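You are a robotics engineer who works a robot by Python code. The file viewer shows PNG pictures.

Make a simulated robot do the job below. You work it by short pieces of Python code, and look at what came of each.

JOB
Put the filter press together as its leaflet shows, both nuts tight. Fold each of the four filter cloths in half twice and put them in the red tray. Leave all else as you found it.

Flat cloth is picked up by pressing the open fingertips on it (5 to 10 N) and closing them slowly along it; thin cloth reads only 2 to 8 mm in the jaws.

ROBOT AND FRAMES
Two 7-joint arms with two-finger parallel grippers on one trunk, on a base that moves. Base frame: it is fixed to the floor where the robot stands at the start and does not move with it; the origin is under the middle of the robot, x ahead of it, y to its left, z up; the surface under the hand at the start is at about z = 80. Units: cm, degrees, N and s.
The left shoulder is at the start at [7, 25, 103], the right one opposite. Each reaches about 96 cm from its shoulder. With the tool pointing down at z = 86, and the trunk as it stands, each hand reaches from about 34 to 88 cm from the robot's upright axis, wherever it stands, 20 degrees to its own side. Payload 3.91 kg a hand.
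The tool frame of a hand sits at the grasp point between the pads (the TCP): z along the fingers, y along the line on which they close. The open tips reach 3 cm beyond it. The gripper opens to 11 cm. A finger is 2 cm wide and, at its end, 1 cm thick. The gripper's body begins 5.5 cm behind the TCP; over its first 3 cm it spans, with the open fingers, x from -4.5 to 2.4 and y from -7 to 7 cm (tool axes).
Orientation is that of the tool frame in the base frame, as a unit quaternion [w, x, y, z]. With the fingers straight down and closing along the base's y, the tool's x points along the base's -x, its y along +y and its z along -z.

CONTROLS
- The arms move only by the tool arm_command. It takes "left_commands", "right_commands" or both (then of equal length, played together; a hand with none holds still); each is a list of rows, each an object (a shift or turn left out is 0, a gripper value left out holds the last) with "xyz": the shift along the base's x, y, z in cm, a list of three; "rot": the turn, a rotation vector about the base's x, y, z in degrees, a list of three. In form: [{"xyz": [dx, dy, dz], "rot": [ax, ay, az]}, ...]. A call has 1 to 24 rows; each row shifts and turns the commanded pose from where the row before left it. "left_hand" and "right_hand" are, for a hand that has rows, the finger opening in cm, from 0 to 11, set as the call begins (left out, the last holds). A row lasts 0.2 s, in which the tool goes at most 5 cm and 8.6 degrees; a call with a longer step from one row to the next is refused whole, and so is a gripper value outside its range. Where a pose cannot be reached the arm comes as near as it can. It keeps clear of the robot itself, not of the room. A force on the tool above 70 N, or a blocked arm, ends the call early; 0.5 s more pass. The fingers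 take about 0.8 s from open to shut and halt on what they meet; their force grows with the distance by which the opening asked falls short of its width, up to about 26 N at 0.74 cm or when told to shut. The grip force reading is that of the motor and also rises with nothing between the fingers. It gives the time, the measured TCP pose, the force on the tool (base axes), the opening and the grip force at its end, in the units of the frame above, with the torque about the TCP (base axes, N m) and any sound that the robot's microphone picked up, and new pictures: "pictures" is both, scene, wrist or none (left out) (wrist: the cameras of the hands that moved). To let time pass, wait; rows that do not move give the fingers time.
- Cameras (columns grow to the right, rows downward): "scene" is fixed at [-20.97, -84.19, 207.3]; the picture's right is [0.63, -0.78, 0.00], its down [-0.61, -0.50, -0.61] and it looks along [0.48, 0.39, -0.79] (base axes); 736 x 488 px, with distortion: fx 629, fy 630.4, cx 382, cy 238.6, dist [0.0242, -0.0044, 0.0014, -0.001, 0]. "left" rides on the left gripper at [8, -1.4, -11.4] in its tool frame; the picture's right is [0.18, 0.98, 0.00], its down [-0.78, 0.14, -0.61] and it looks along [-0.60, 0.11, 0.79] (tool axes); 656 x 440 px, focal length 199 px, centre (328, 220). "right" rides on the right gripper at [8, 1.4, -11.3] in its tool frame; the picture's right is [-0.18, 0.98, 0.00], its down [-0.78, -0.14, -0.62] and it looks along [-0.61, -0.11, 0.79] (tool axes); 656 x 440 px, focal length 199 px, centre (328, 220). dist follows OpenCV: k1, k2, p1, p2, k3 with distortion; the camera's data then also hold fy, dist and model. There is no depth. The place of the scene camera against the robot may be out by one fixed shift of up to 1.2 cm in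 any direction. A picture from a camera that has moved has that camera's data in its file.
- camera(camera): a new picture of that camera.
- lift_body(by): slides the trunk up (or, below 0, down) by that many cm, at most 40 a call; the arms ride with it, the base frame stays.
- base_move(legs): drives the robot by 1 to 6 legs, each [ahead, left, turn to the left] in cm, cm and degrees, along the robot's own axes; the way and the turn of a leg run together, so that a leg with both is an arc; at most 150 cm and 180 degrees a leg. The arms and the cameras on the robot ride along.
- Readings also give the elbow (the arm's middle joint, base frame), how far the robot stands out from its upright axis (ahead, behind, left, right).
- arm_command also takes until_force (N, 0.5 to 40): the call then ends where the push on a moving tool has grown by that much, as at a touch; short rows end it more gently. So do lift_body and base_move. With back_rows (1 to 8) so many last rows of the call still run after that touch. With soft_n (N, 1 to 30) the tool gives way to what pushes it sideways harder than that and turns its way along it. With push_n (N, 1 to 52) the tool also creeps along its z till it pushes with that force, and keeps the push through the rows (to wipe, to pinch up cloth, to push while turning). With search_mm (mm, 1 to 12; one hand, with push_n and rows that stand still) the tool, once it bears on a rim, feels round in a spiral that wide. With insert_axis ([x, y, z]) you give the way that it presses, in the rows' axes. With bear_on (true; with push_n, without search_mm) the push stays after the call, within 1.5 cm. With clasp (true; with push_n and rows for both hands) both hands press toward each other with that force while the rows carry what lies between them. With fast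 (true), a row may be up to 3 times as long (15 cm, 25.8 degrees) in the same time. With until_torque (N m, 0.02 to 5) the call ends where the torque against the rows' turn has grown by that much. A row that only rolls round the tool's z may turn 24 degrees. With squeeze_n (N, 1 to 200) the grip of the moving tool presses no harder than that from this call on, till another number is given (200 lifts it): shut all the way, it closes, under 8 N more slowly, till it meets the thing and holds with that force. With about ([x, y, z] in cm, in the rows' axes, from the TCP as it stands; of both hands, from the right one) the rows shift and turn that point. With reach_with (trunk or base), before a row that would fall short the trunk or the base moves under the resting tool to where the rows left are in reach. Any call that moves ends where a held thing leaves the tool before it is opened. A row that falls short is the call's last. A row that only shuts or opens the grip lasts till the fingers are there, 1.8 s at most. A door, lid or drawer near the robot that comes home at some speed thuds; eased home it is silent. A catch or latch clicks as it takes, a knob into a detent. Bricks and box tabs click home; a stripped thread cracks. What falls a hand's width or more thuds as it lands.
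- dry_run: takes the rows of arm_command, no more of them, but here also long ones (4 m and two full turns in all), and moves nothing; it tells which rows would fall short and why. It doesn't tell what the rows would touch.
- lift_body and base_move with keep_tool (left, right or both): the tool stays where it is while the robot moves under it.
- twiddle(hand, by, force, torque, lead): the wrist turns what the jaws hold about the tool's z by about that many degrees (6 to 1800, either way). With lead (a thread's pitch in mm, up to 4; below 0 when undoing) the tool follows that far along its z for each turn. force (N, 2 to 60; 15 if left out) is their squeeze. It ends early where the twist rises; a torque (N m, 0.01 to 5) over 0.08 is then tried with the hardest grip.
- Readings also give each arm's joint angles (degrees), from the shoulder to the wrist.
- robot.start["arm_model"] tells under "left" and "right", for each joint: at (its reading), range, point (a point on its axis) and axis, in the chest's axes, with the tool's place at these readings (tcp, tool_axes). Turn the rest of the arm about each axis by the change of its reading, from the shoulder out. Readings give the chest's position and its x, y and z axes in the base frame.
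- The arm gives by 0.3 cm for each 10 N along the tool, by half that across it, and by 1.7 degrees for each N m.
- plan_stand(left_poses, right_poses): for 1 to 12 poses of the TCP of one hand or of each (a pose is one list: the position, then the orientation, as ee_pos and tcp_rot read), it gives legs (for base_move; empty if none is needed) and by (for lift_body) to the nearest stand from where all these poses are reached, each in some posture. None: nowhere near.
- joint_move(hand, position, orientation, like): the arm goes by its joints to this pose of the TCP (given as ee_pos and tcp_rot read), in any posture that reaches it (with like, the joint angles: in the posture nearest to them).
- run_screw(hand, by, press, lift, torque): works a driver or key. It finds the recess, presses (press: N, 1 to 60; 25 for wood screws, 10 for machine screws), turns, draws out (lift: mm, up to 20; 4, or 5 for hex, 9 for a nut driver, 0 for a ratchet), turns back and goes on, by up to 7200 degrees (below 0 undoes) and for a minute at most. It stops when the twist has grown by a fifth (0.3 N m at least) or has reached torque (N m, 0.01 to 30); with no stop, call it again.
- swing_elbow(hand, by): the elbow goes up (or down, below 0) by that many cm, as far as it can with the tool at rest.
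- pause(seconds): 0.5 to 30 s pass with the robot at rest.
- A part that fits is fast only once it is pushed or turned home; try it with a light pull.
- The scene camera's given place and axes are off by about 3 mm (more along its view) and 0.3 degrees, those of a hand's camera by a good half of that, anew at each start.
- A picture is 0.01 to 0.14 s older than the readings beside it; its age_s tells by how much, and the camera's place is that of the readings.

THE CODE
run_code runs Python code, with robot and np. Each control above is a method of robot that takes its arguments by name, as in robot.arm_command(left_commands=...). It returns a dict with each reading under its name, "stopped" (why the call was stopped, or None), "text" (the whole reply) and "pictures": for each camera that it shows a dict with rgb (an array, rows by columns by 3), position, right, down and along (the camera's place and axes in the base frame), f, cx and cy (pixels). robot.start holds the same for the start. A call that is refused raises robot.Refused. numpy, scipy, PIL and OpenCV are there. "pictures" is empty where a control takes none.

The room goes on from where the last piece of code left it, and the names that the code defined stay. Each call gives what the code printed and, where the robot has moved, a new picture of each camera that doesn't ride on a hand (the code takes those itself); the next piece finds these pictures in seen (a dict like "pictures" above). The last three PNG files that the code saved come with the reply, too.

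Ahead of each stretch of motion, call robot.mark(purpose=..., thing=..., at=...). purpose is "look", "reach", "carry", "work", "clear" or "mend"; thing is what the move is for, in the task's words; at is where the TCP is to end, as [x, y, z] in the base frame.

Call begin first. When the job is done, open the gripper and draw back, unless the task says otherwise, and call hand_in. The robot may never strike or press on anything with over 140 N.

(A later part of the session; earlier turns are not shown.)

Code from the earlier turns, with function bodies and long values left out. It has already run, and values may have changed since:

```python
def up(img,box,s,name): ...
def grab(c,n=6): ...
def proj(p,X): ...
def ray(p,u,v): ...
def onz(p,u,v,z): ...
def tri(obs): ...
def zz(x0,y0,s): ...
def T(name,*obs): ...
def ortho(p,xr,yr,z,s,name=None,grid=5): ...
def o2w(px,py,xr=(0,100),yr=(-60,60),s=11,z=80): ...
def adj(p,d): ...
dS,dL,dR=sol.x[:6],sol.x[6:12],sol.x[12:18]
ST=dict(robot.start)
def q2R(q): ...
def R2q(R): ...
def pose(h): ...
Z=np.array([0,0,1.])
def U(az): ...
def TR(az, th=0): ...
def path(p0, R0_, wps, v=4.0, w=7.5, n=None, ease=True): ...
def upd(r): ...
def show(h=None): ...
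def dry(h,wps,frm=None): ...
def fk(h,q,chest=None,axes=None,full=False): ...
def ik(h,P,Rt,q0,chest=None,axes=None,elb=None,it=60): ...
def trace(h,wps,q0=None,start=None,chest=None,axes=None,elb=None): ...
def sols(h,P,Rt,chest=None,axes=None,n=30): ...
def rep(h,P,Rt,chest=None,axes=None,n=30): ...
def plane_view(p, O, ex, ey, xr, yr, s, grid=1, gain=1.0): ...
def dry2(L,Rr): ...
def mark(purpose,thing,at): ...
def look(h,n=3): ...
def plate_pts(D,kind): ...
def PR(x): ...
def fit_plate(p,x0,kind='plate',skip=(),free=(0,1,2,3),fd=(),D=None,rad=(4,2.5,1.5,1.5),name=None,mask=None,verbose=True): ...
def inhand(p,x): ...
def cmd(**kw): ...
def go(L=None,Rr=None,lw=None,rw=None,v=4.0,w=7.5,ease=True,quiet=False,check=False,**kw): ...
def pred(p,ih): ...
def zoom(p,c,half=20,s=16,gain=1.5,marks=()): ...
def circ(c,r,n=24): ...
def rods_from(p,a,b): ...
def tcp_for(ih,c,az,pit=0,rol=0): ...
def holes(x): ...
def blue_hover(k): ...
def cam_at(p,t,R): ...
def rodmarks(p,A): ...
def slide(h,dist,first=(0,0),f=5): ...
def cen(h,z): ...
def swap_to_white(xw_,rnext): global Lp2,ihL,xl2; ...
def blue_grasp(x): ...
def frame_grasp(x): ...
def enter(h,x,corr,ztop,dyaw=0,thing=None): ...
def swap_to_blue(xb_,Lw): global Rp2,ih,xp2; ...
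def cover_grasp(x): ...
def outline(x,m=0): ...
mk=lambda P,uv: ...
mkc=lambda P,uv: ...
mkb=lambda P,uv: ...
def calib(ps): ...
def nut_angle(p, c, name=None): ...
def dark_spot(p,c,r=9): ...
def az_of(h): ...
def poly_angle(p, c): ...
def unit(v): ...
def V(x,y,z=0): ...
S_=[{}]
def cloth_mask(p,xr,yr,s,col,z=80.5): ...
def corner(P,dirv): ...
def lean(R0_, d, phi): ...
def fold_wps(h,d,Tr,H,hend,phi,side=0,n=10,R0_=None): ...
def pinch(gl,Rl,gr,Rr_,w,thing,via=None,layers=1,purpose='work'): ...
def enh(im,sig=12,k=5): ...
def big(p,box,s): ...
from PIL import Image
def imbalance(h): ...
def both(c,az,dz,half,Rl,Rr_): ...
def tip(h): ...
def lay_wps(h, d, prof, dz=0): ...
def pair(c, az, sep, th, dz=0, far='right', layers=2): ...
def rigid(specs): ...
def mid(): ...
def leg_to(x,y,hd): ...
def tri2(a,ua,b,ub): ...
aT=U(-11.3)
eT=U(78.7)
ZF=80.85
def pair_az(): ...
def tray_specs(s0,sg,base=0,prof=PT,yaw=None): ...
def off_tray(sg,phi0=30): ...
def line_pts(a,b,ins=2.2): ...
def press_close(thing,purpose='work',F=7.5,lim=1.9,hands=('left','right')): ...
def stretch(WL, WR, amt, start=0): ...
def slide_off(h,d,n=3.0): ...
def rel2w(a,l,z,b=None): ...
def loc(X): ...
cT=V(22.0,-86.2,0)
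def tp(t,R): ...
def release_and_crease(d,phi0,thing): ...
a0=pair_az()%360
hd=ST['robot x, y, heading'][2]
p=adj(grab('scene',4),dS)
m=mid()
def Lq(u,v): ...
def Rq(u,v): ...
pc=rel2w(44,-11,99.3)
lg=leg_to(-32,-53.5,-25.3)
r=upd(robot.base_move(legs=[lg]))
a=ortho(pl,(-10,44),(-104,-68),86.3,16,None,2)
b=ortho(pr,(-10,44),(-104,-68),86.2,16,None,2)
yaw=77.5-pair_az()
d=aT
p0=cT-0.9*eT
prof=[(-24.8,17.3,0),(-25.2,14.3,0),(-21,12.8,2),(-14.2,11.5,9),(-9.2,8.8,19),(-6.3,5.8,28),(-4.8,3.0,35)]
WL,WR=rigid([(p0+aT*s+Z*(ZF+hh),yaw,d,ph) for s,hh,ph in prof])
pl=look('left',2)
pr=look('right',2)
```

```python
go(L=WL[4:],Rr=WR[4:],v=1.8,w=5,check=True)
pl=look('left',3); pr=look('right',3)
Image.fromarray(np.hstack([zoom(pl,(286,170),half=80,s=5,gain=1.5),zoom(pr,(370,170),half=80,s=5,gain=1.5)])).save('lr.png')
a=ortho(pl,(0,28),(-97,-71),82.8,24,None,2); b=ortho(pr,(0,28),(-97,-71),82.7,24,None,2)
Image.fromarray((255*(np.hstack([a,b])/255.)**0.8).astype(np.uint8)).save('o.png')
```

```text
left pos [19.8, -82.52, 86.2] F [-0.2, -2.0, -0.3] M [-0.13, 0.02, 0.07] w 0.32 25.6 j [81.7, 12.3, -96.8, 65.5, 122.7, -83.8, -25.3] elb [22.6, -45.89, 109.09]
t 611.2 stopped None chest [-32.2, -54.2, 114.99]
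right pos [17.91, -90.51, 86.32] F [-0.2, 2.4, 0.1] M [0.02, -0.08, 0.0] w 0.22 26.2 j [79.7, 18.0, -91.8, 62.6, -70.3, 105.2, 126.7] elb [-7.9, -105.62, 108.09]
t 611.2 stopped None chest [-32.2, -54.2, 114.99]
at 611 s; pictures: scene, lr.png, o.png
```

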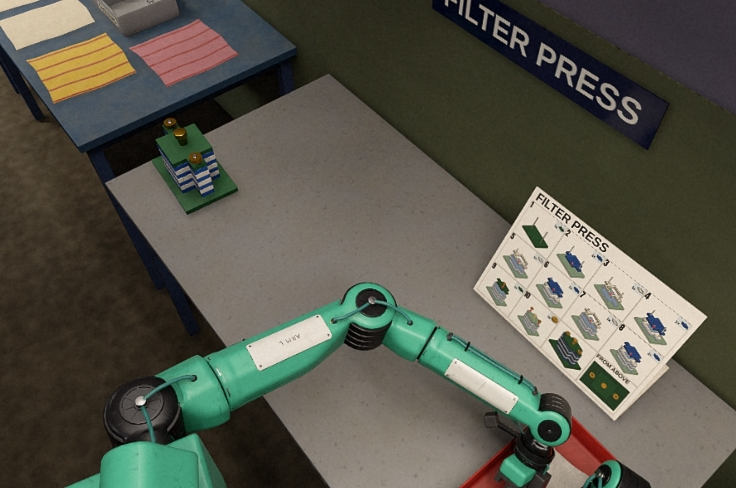

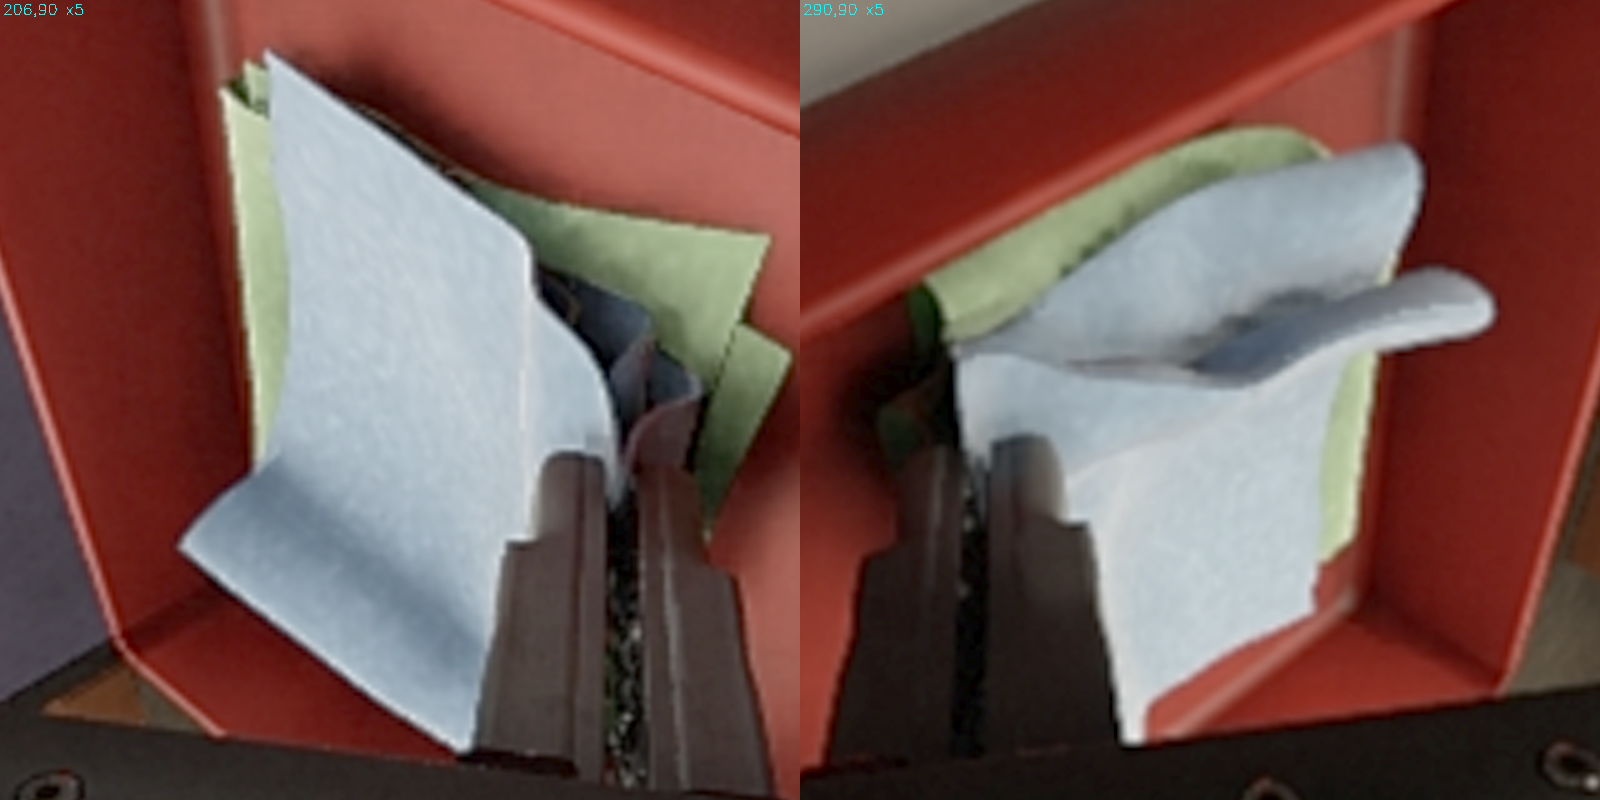

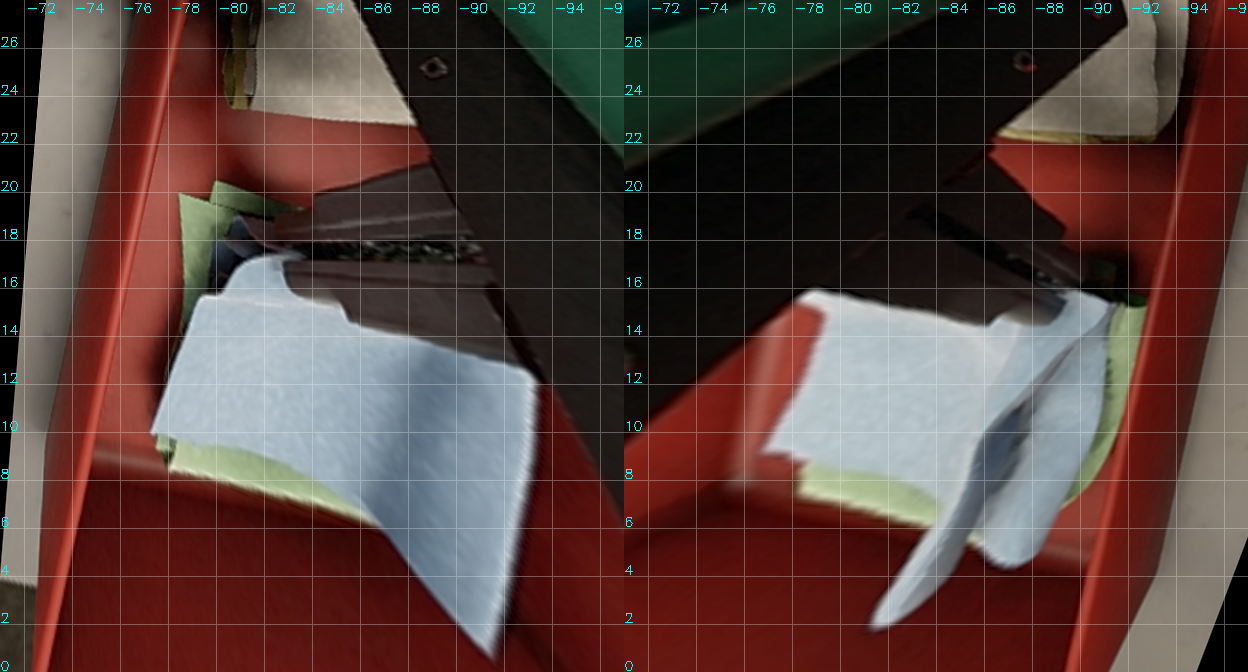

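```python
m=mid(); d=aT
WL,WR=rigid([(m+d*2.2+Z*2.2,0,d,-10),(m+d*1.2+Z*5.5,0,d,-25),(m-d*2.5+Z*8,0,d,-35)]); print(dry2(WL,WR))
mark('clear','blue filter cloth',WL[-1][0])
cmd(left_commands=S_,right_commands=S_,left_hand=1.5,right_hand=1.5)
go(L=WL,Rr=WR,v=2.5,w=7,check=True)
pl=look('left',6); pr=look('right',6)
Image.fromarray(np.hstack([zoom(pl,(310,150),half=80,s=5,gain=1.4),zoom(pr,(350,150),half=80,s=5,gain=1.4)])).save('lr.png')
a=ortho(pl,(0,28),(-97,-71),82.8,24,None,2); b=ortho(pr,(0,28),(-97,-71),82.7,24,None,2)
Image.fromarray((255*(np.hstack([a,b])/255.)**0.8).astype(np.uint8)).save('o.png')
```

```text
every row is in reach
left pos [15.68, -81.65, 94.89] F [0.3, 0.5, -0.7] M [-0.11, 0.04, 0.0] w 1.54 0.0 j [99.6, 16.9, -103.5, 97.5, 97.3, -68.8, 2.3] elb [23.4, -42.69, 121.08]
t 618.8 stopped None chest [-32.25, -54.17, 115.07]
right pos [13.71, -89.74, 94.71] F [-0.1, 0.3, 0.6] M [-0.05, -0.01, 0.02] w 1.54 0.0 j [86.6, 36.8, -87.6, 101.8, -86.8, 83.3, 141.6] elb [-17.49, -114.11, 113.22]
t 618.8 stopped None chest [-32.25, -54.17, 115.07]
at 619 s; pictures: scene, lr.png, o.png
```

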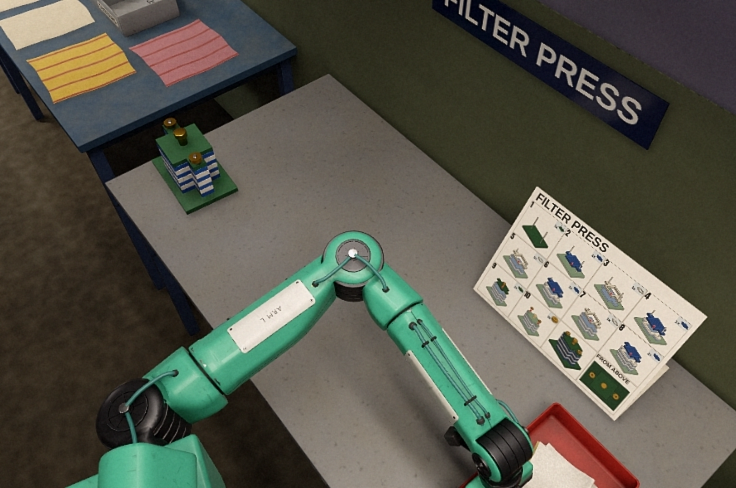

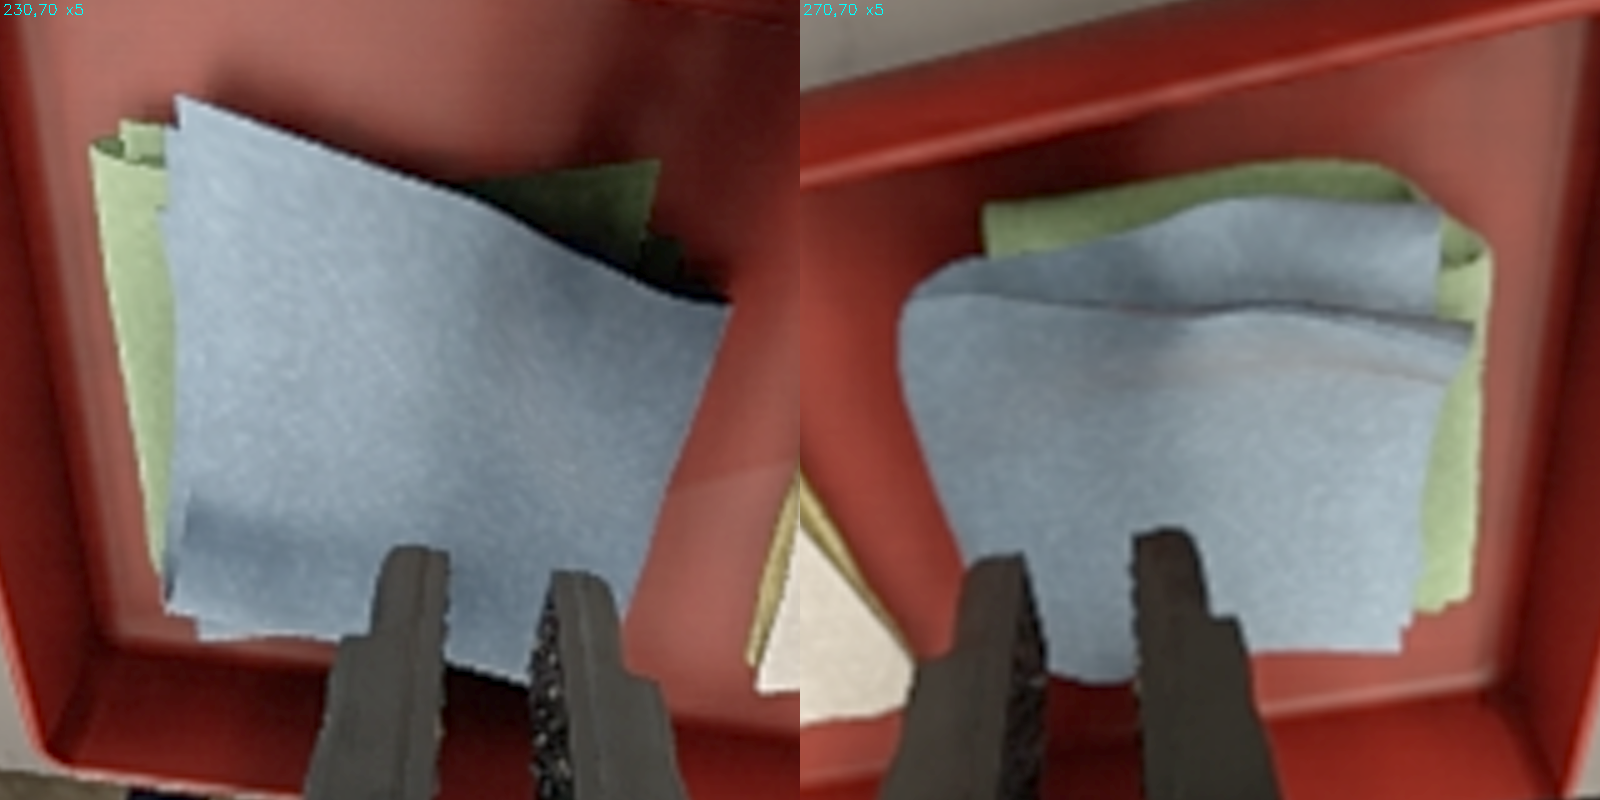

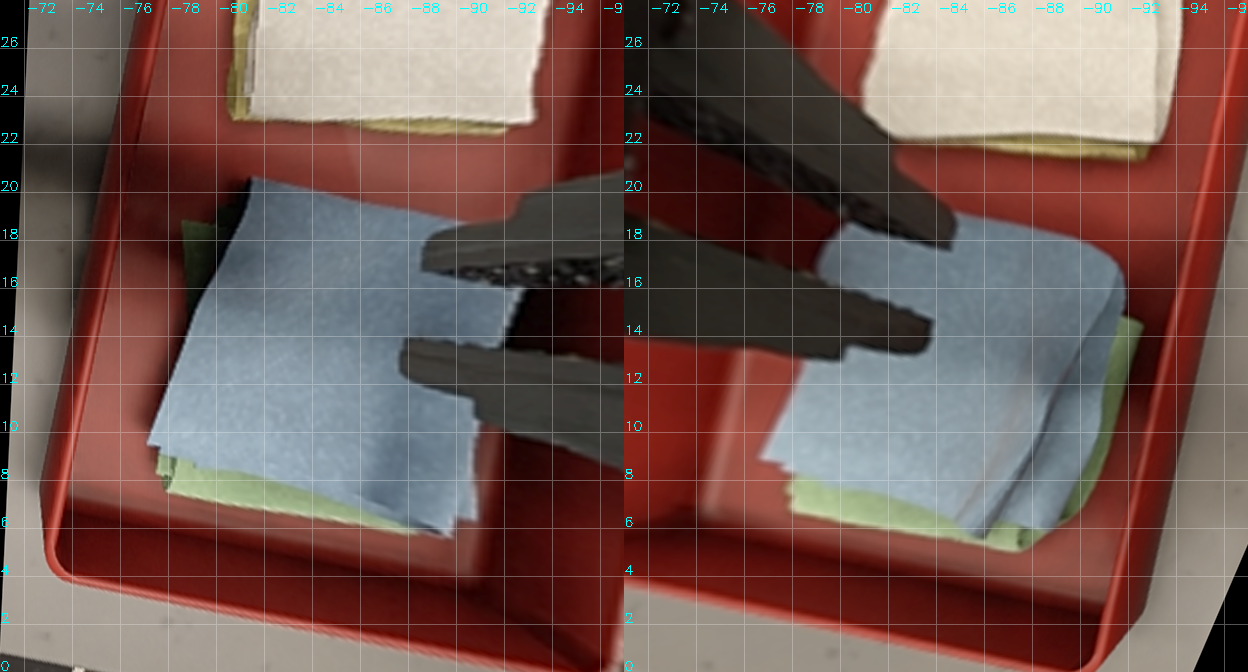

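```python
def Lq(u,v): return (pl,230+u/5,70+v/5)
def Rq(u,v): return (pr,270+(u-800)/5,70+v/5)
for n,o in [('T end',[Lq(166,608),Rq(1472,335)]),('B end',[Lq(198,638),Rq(1438,212)]),('L corner',[Lq(174,95),Rq(1400,652)]),('L corner2',[Lq(166,128),Rq(1412,625)]),('green NL',[Lq(90,147),Rq(1468,597)])]:
    X,res=tri(o); print(n,np.round(X,1),res)
print(np.round(onz(*Lq(160,208),82.3),1))
p=adj(grab('scene',6),dS); Image.fromarray(zoom(p,proj(p,V(40,30,88)),half=55,s=8,gain=1.4)).save('z.png')
```

```text
T end [  6.5 -87.5  85.4] [array([-3.1,  0.2]), array([-3.9,  0.3])]
B end [  6.6 -89.6  84.2] [array([-2.7,  0.1]), array([-3.9,  0.5])]
L corner [  9.2 -77.   82.9] [array([-3.2, -0.4]), array([-2.1,  0. ])]
L corner2 [  8.7 -77.7  82.6] [array([-3.7, -0.4]), array([-2.5,  0. ])]
green NL [  7.  -78.   82.5] [array([-3.6, -0.2]), array([-2.5, -0.1])]
[  8.4 -79.3  82.3]
at 619 s; pictures: z.png
```

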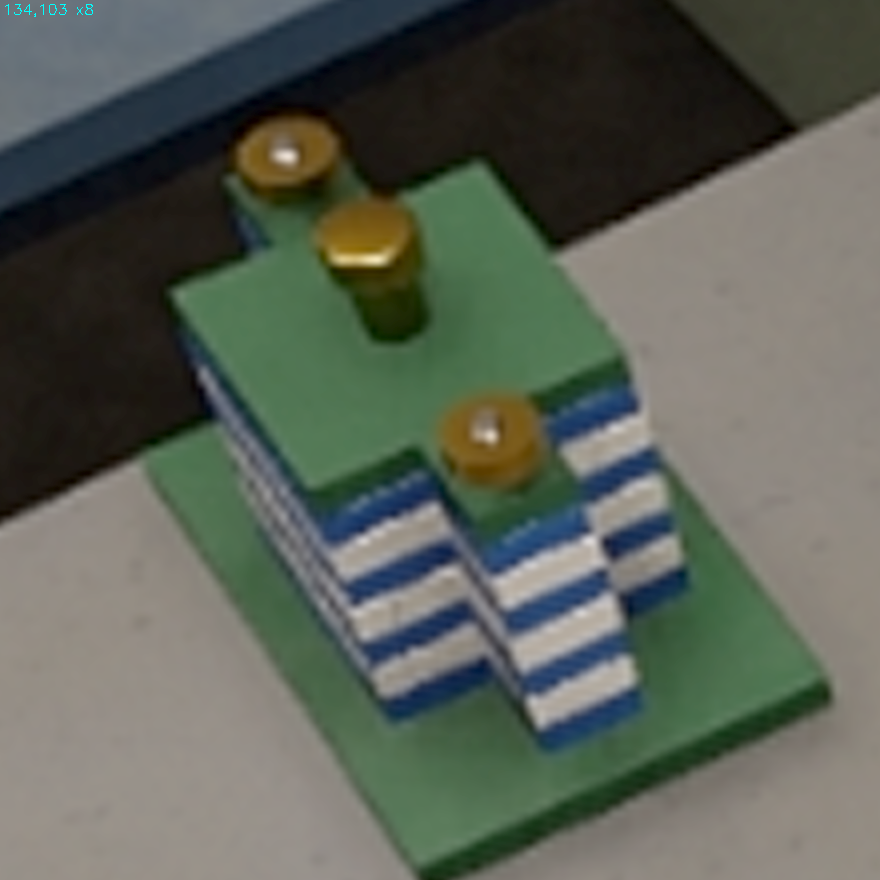

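```python
RL=pose('left')[1]; RR_=pose('right')[1]
WL=[tp((17.8,-82.2,86.5),RL),tp((18.1,-82.3,82.0),RL)]
WR=[tp((9.0,-87.0,86.8),RR_),tp((8.7,-88.0,82.1),RR_)]
print(dry2(WL,WR))
mark('work','blue filter cloth',WR[-1][0])
go(L=WL,Rr=WR,lw=0,rw=0,v=1.8,check=True,quiet=True)
cmd(left_commands=S_*4,right_commands=S_*4,push_n=6); show()
WL=[(pose('left')[0]+4.5*Z,None)]; WR=[(pose('right')[0]+4.5*Z,None)]
mark('clear','blue filter cloth',V(20,-76,104))
go(L=WL,Rr=WR,v=3.2,check=True,quiet=True)
go(L=[(V(19,-79,97),None),(V(20,-76,104),None)],Rr=[(V(12,-90,97),None),(V(15,-92,104),None)],lw=8,rw=8,v=3.6,check=True,squeeze_n=200)
pl=look('left',6); pr=look('right',6)
Image.fromarray(np.vstack([pl['rgb'][40:240,170:490],pr['rgb'][30:230,170:490]])).resize((1120,1400),Image.LANCZOS).save('lr.png')
a=ortho(pl,(0,42),(-99,-72),82.6,20,None,2); b=ortho(pr,(0,42),(-99,-72),82.5,20,None,2)
Image.fromarray(np.hstack([a,b])).save('o.png')
```

```text
every row is in reach
left pos [18.19, -81.91, 84.62] F [-0.2, 1.4, 5.3] M [-0.02, 0.0, 0.01] w 0.06 0.3 j [91.3, 15.4, -108.9, 91.1, 91.0, -61.9, -1.4] elb [23.62, -43.89, 115.4]
right pos [8.59, -88.41, 84.52] F [-0.1, 0.3, 1.6] M [-0.04, 0.01, 0.01] w 0.06 0.1 j [77.5, 40.5, -92.4, 109.1, -97.0, 75.2, 145.5] elb [-20.5, -115.0, 108.18]
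t 622.0 stopped None chest [-32.33, -54.15, 115.13]
left pos [19.96, -75.94, 104.01] F [0.0, 0.3, -0.8] M [-0.06, 0.02, -0.01] w 8.0 0.1 j [106.3, 26.4, -99.0, 99.7, 104.9, -76.6, -5.1] elb [23.4, -35.8, 125.1]
t 624.8 stopped None chest [-32.26, -54.17, 115.05]
right pos [15.05, -91.93, 103.99] F [-0.1, 0.2, 0.4] M [-0.04, -0.01, 0.01] w 7.97 0.1 j [92.9, 36.3, -82.3, 96.9, -80.4, 91.8, 138.5] elb [-17.2, -113.99, 117.09]
t 624.8 stopped None chest [-32.26, -54.17, 115.05]
at 625 s; pictures: scene, lr.png, o.png
```

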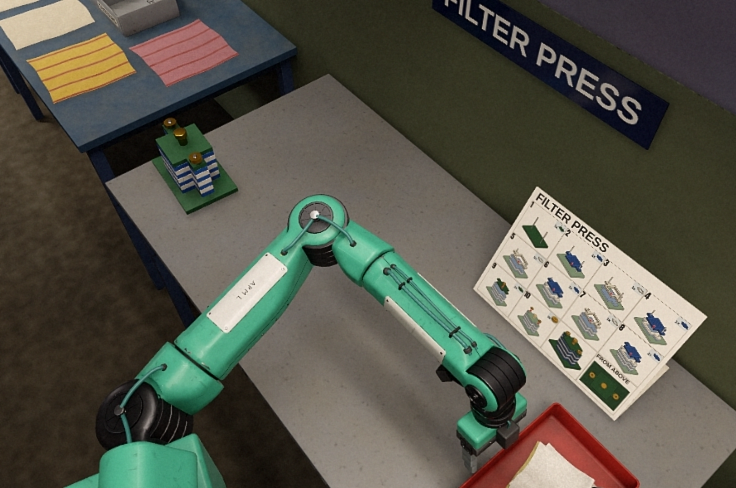

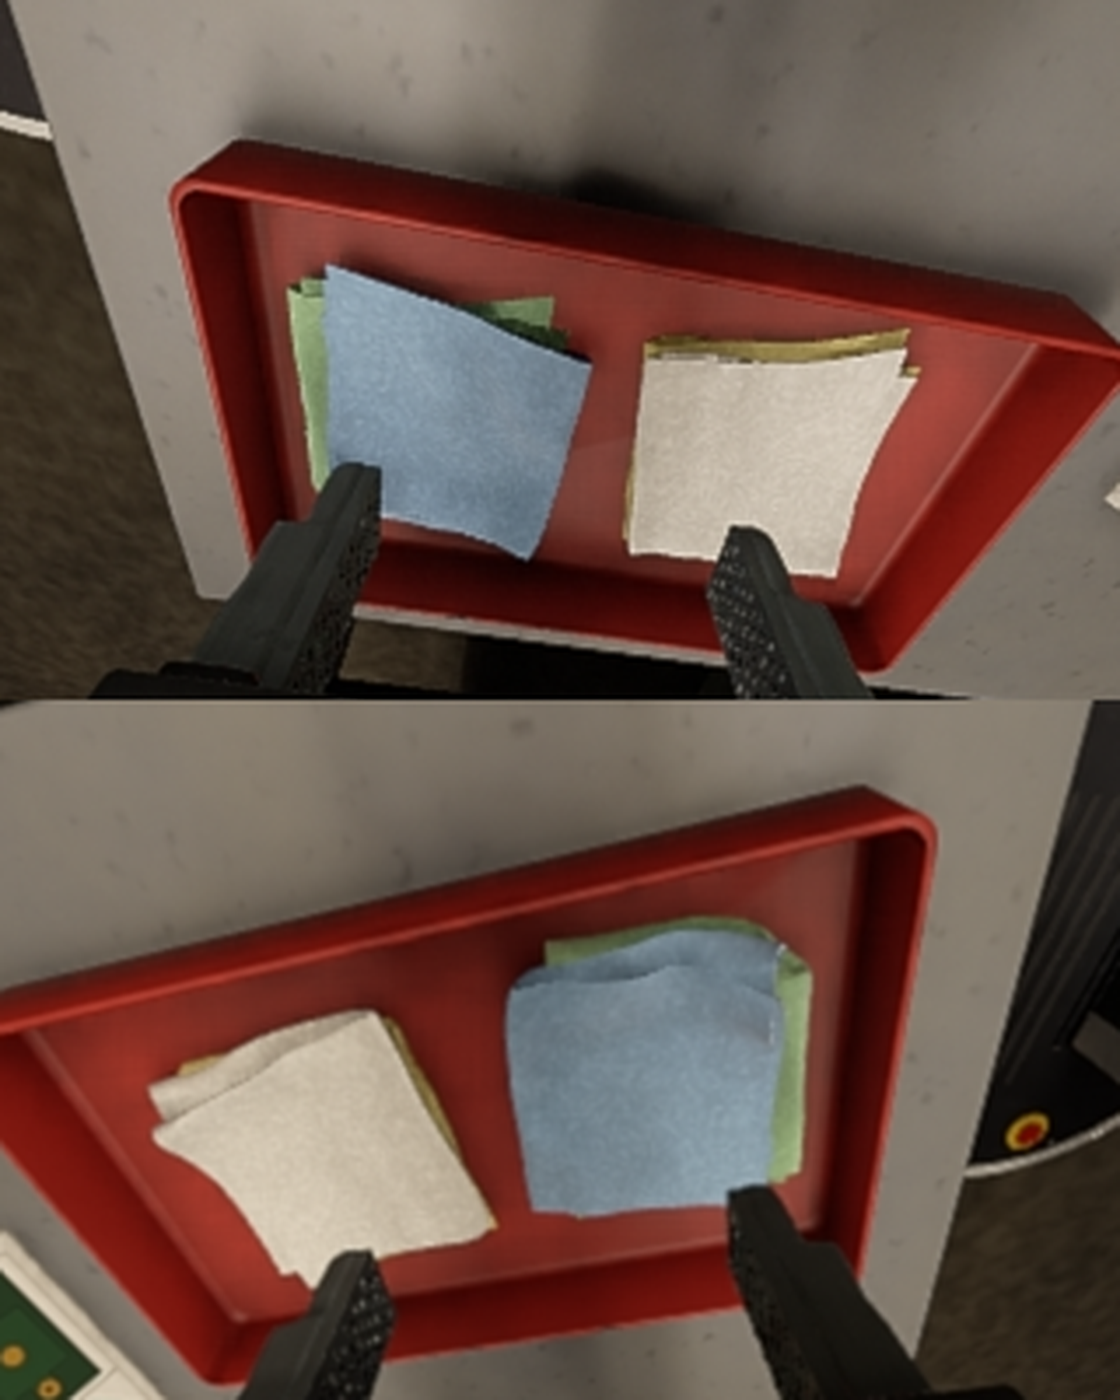

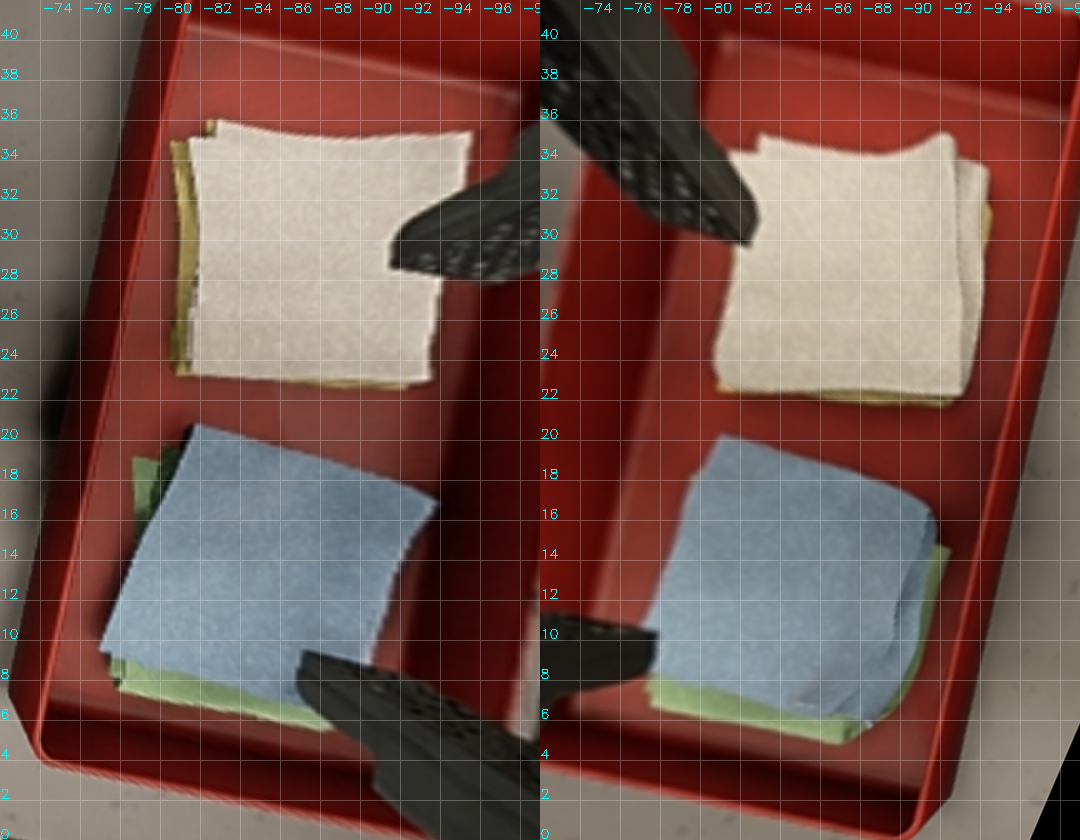

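```python
pr=look('right',8); p=adj(grab('scene',8),dS)
Image.fromarray(zoom(pr,(358,135),half=55,s=8,gain=1.3)).save('zr.png')
Image.fromarray(p['rgb']).resize((1472,976),Image.LANCZOS).save('scene_big.png')
```

```text
at 625 s; pictures: zr.png, scene_big.png
```

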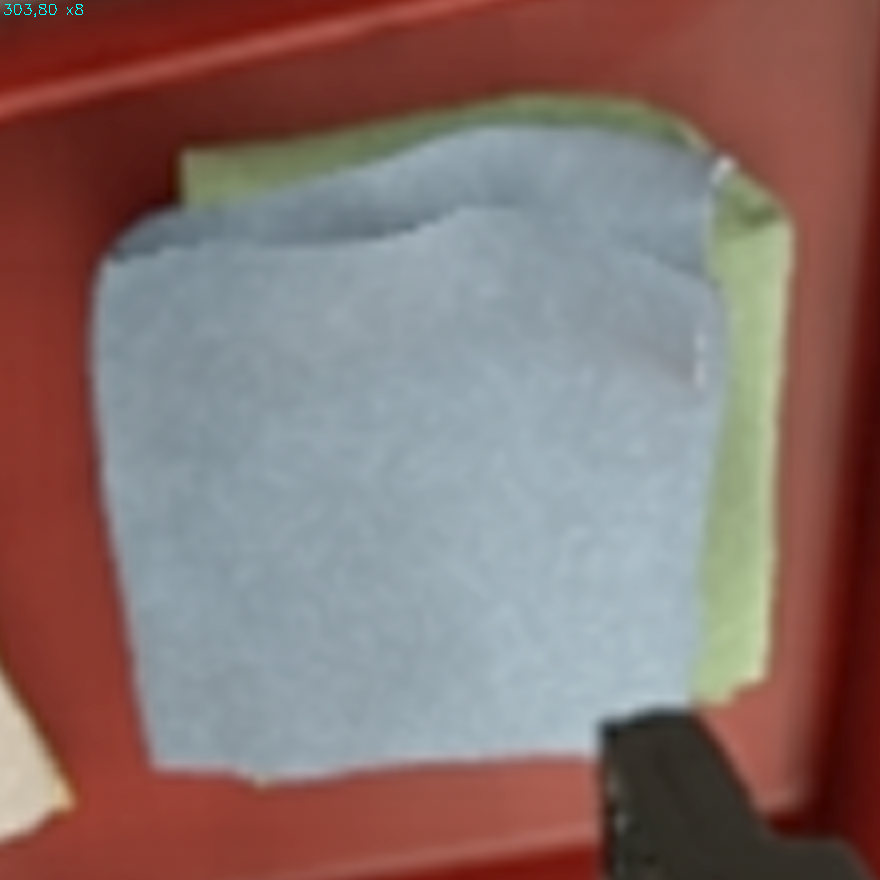

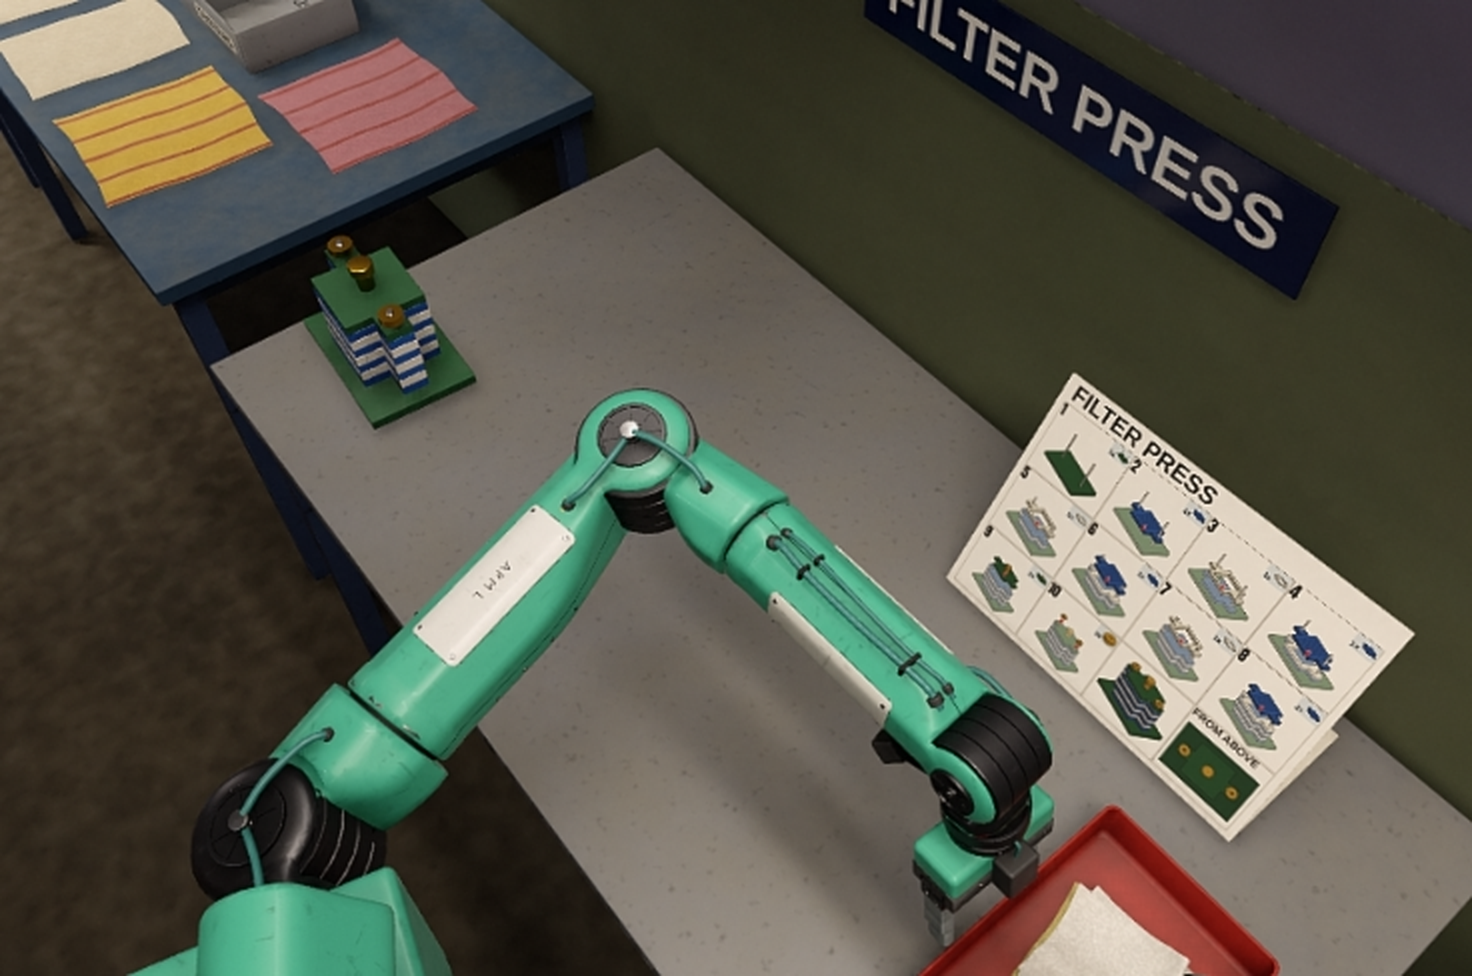

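Request:
hand_in()

```text
Handed in.
```

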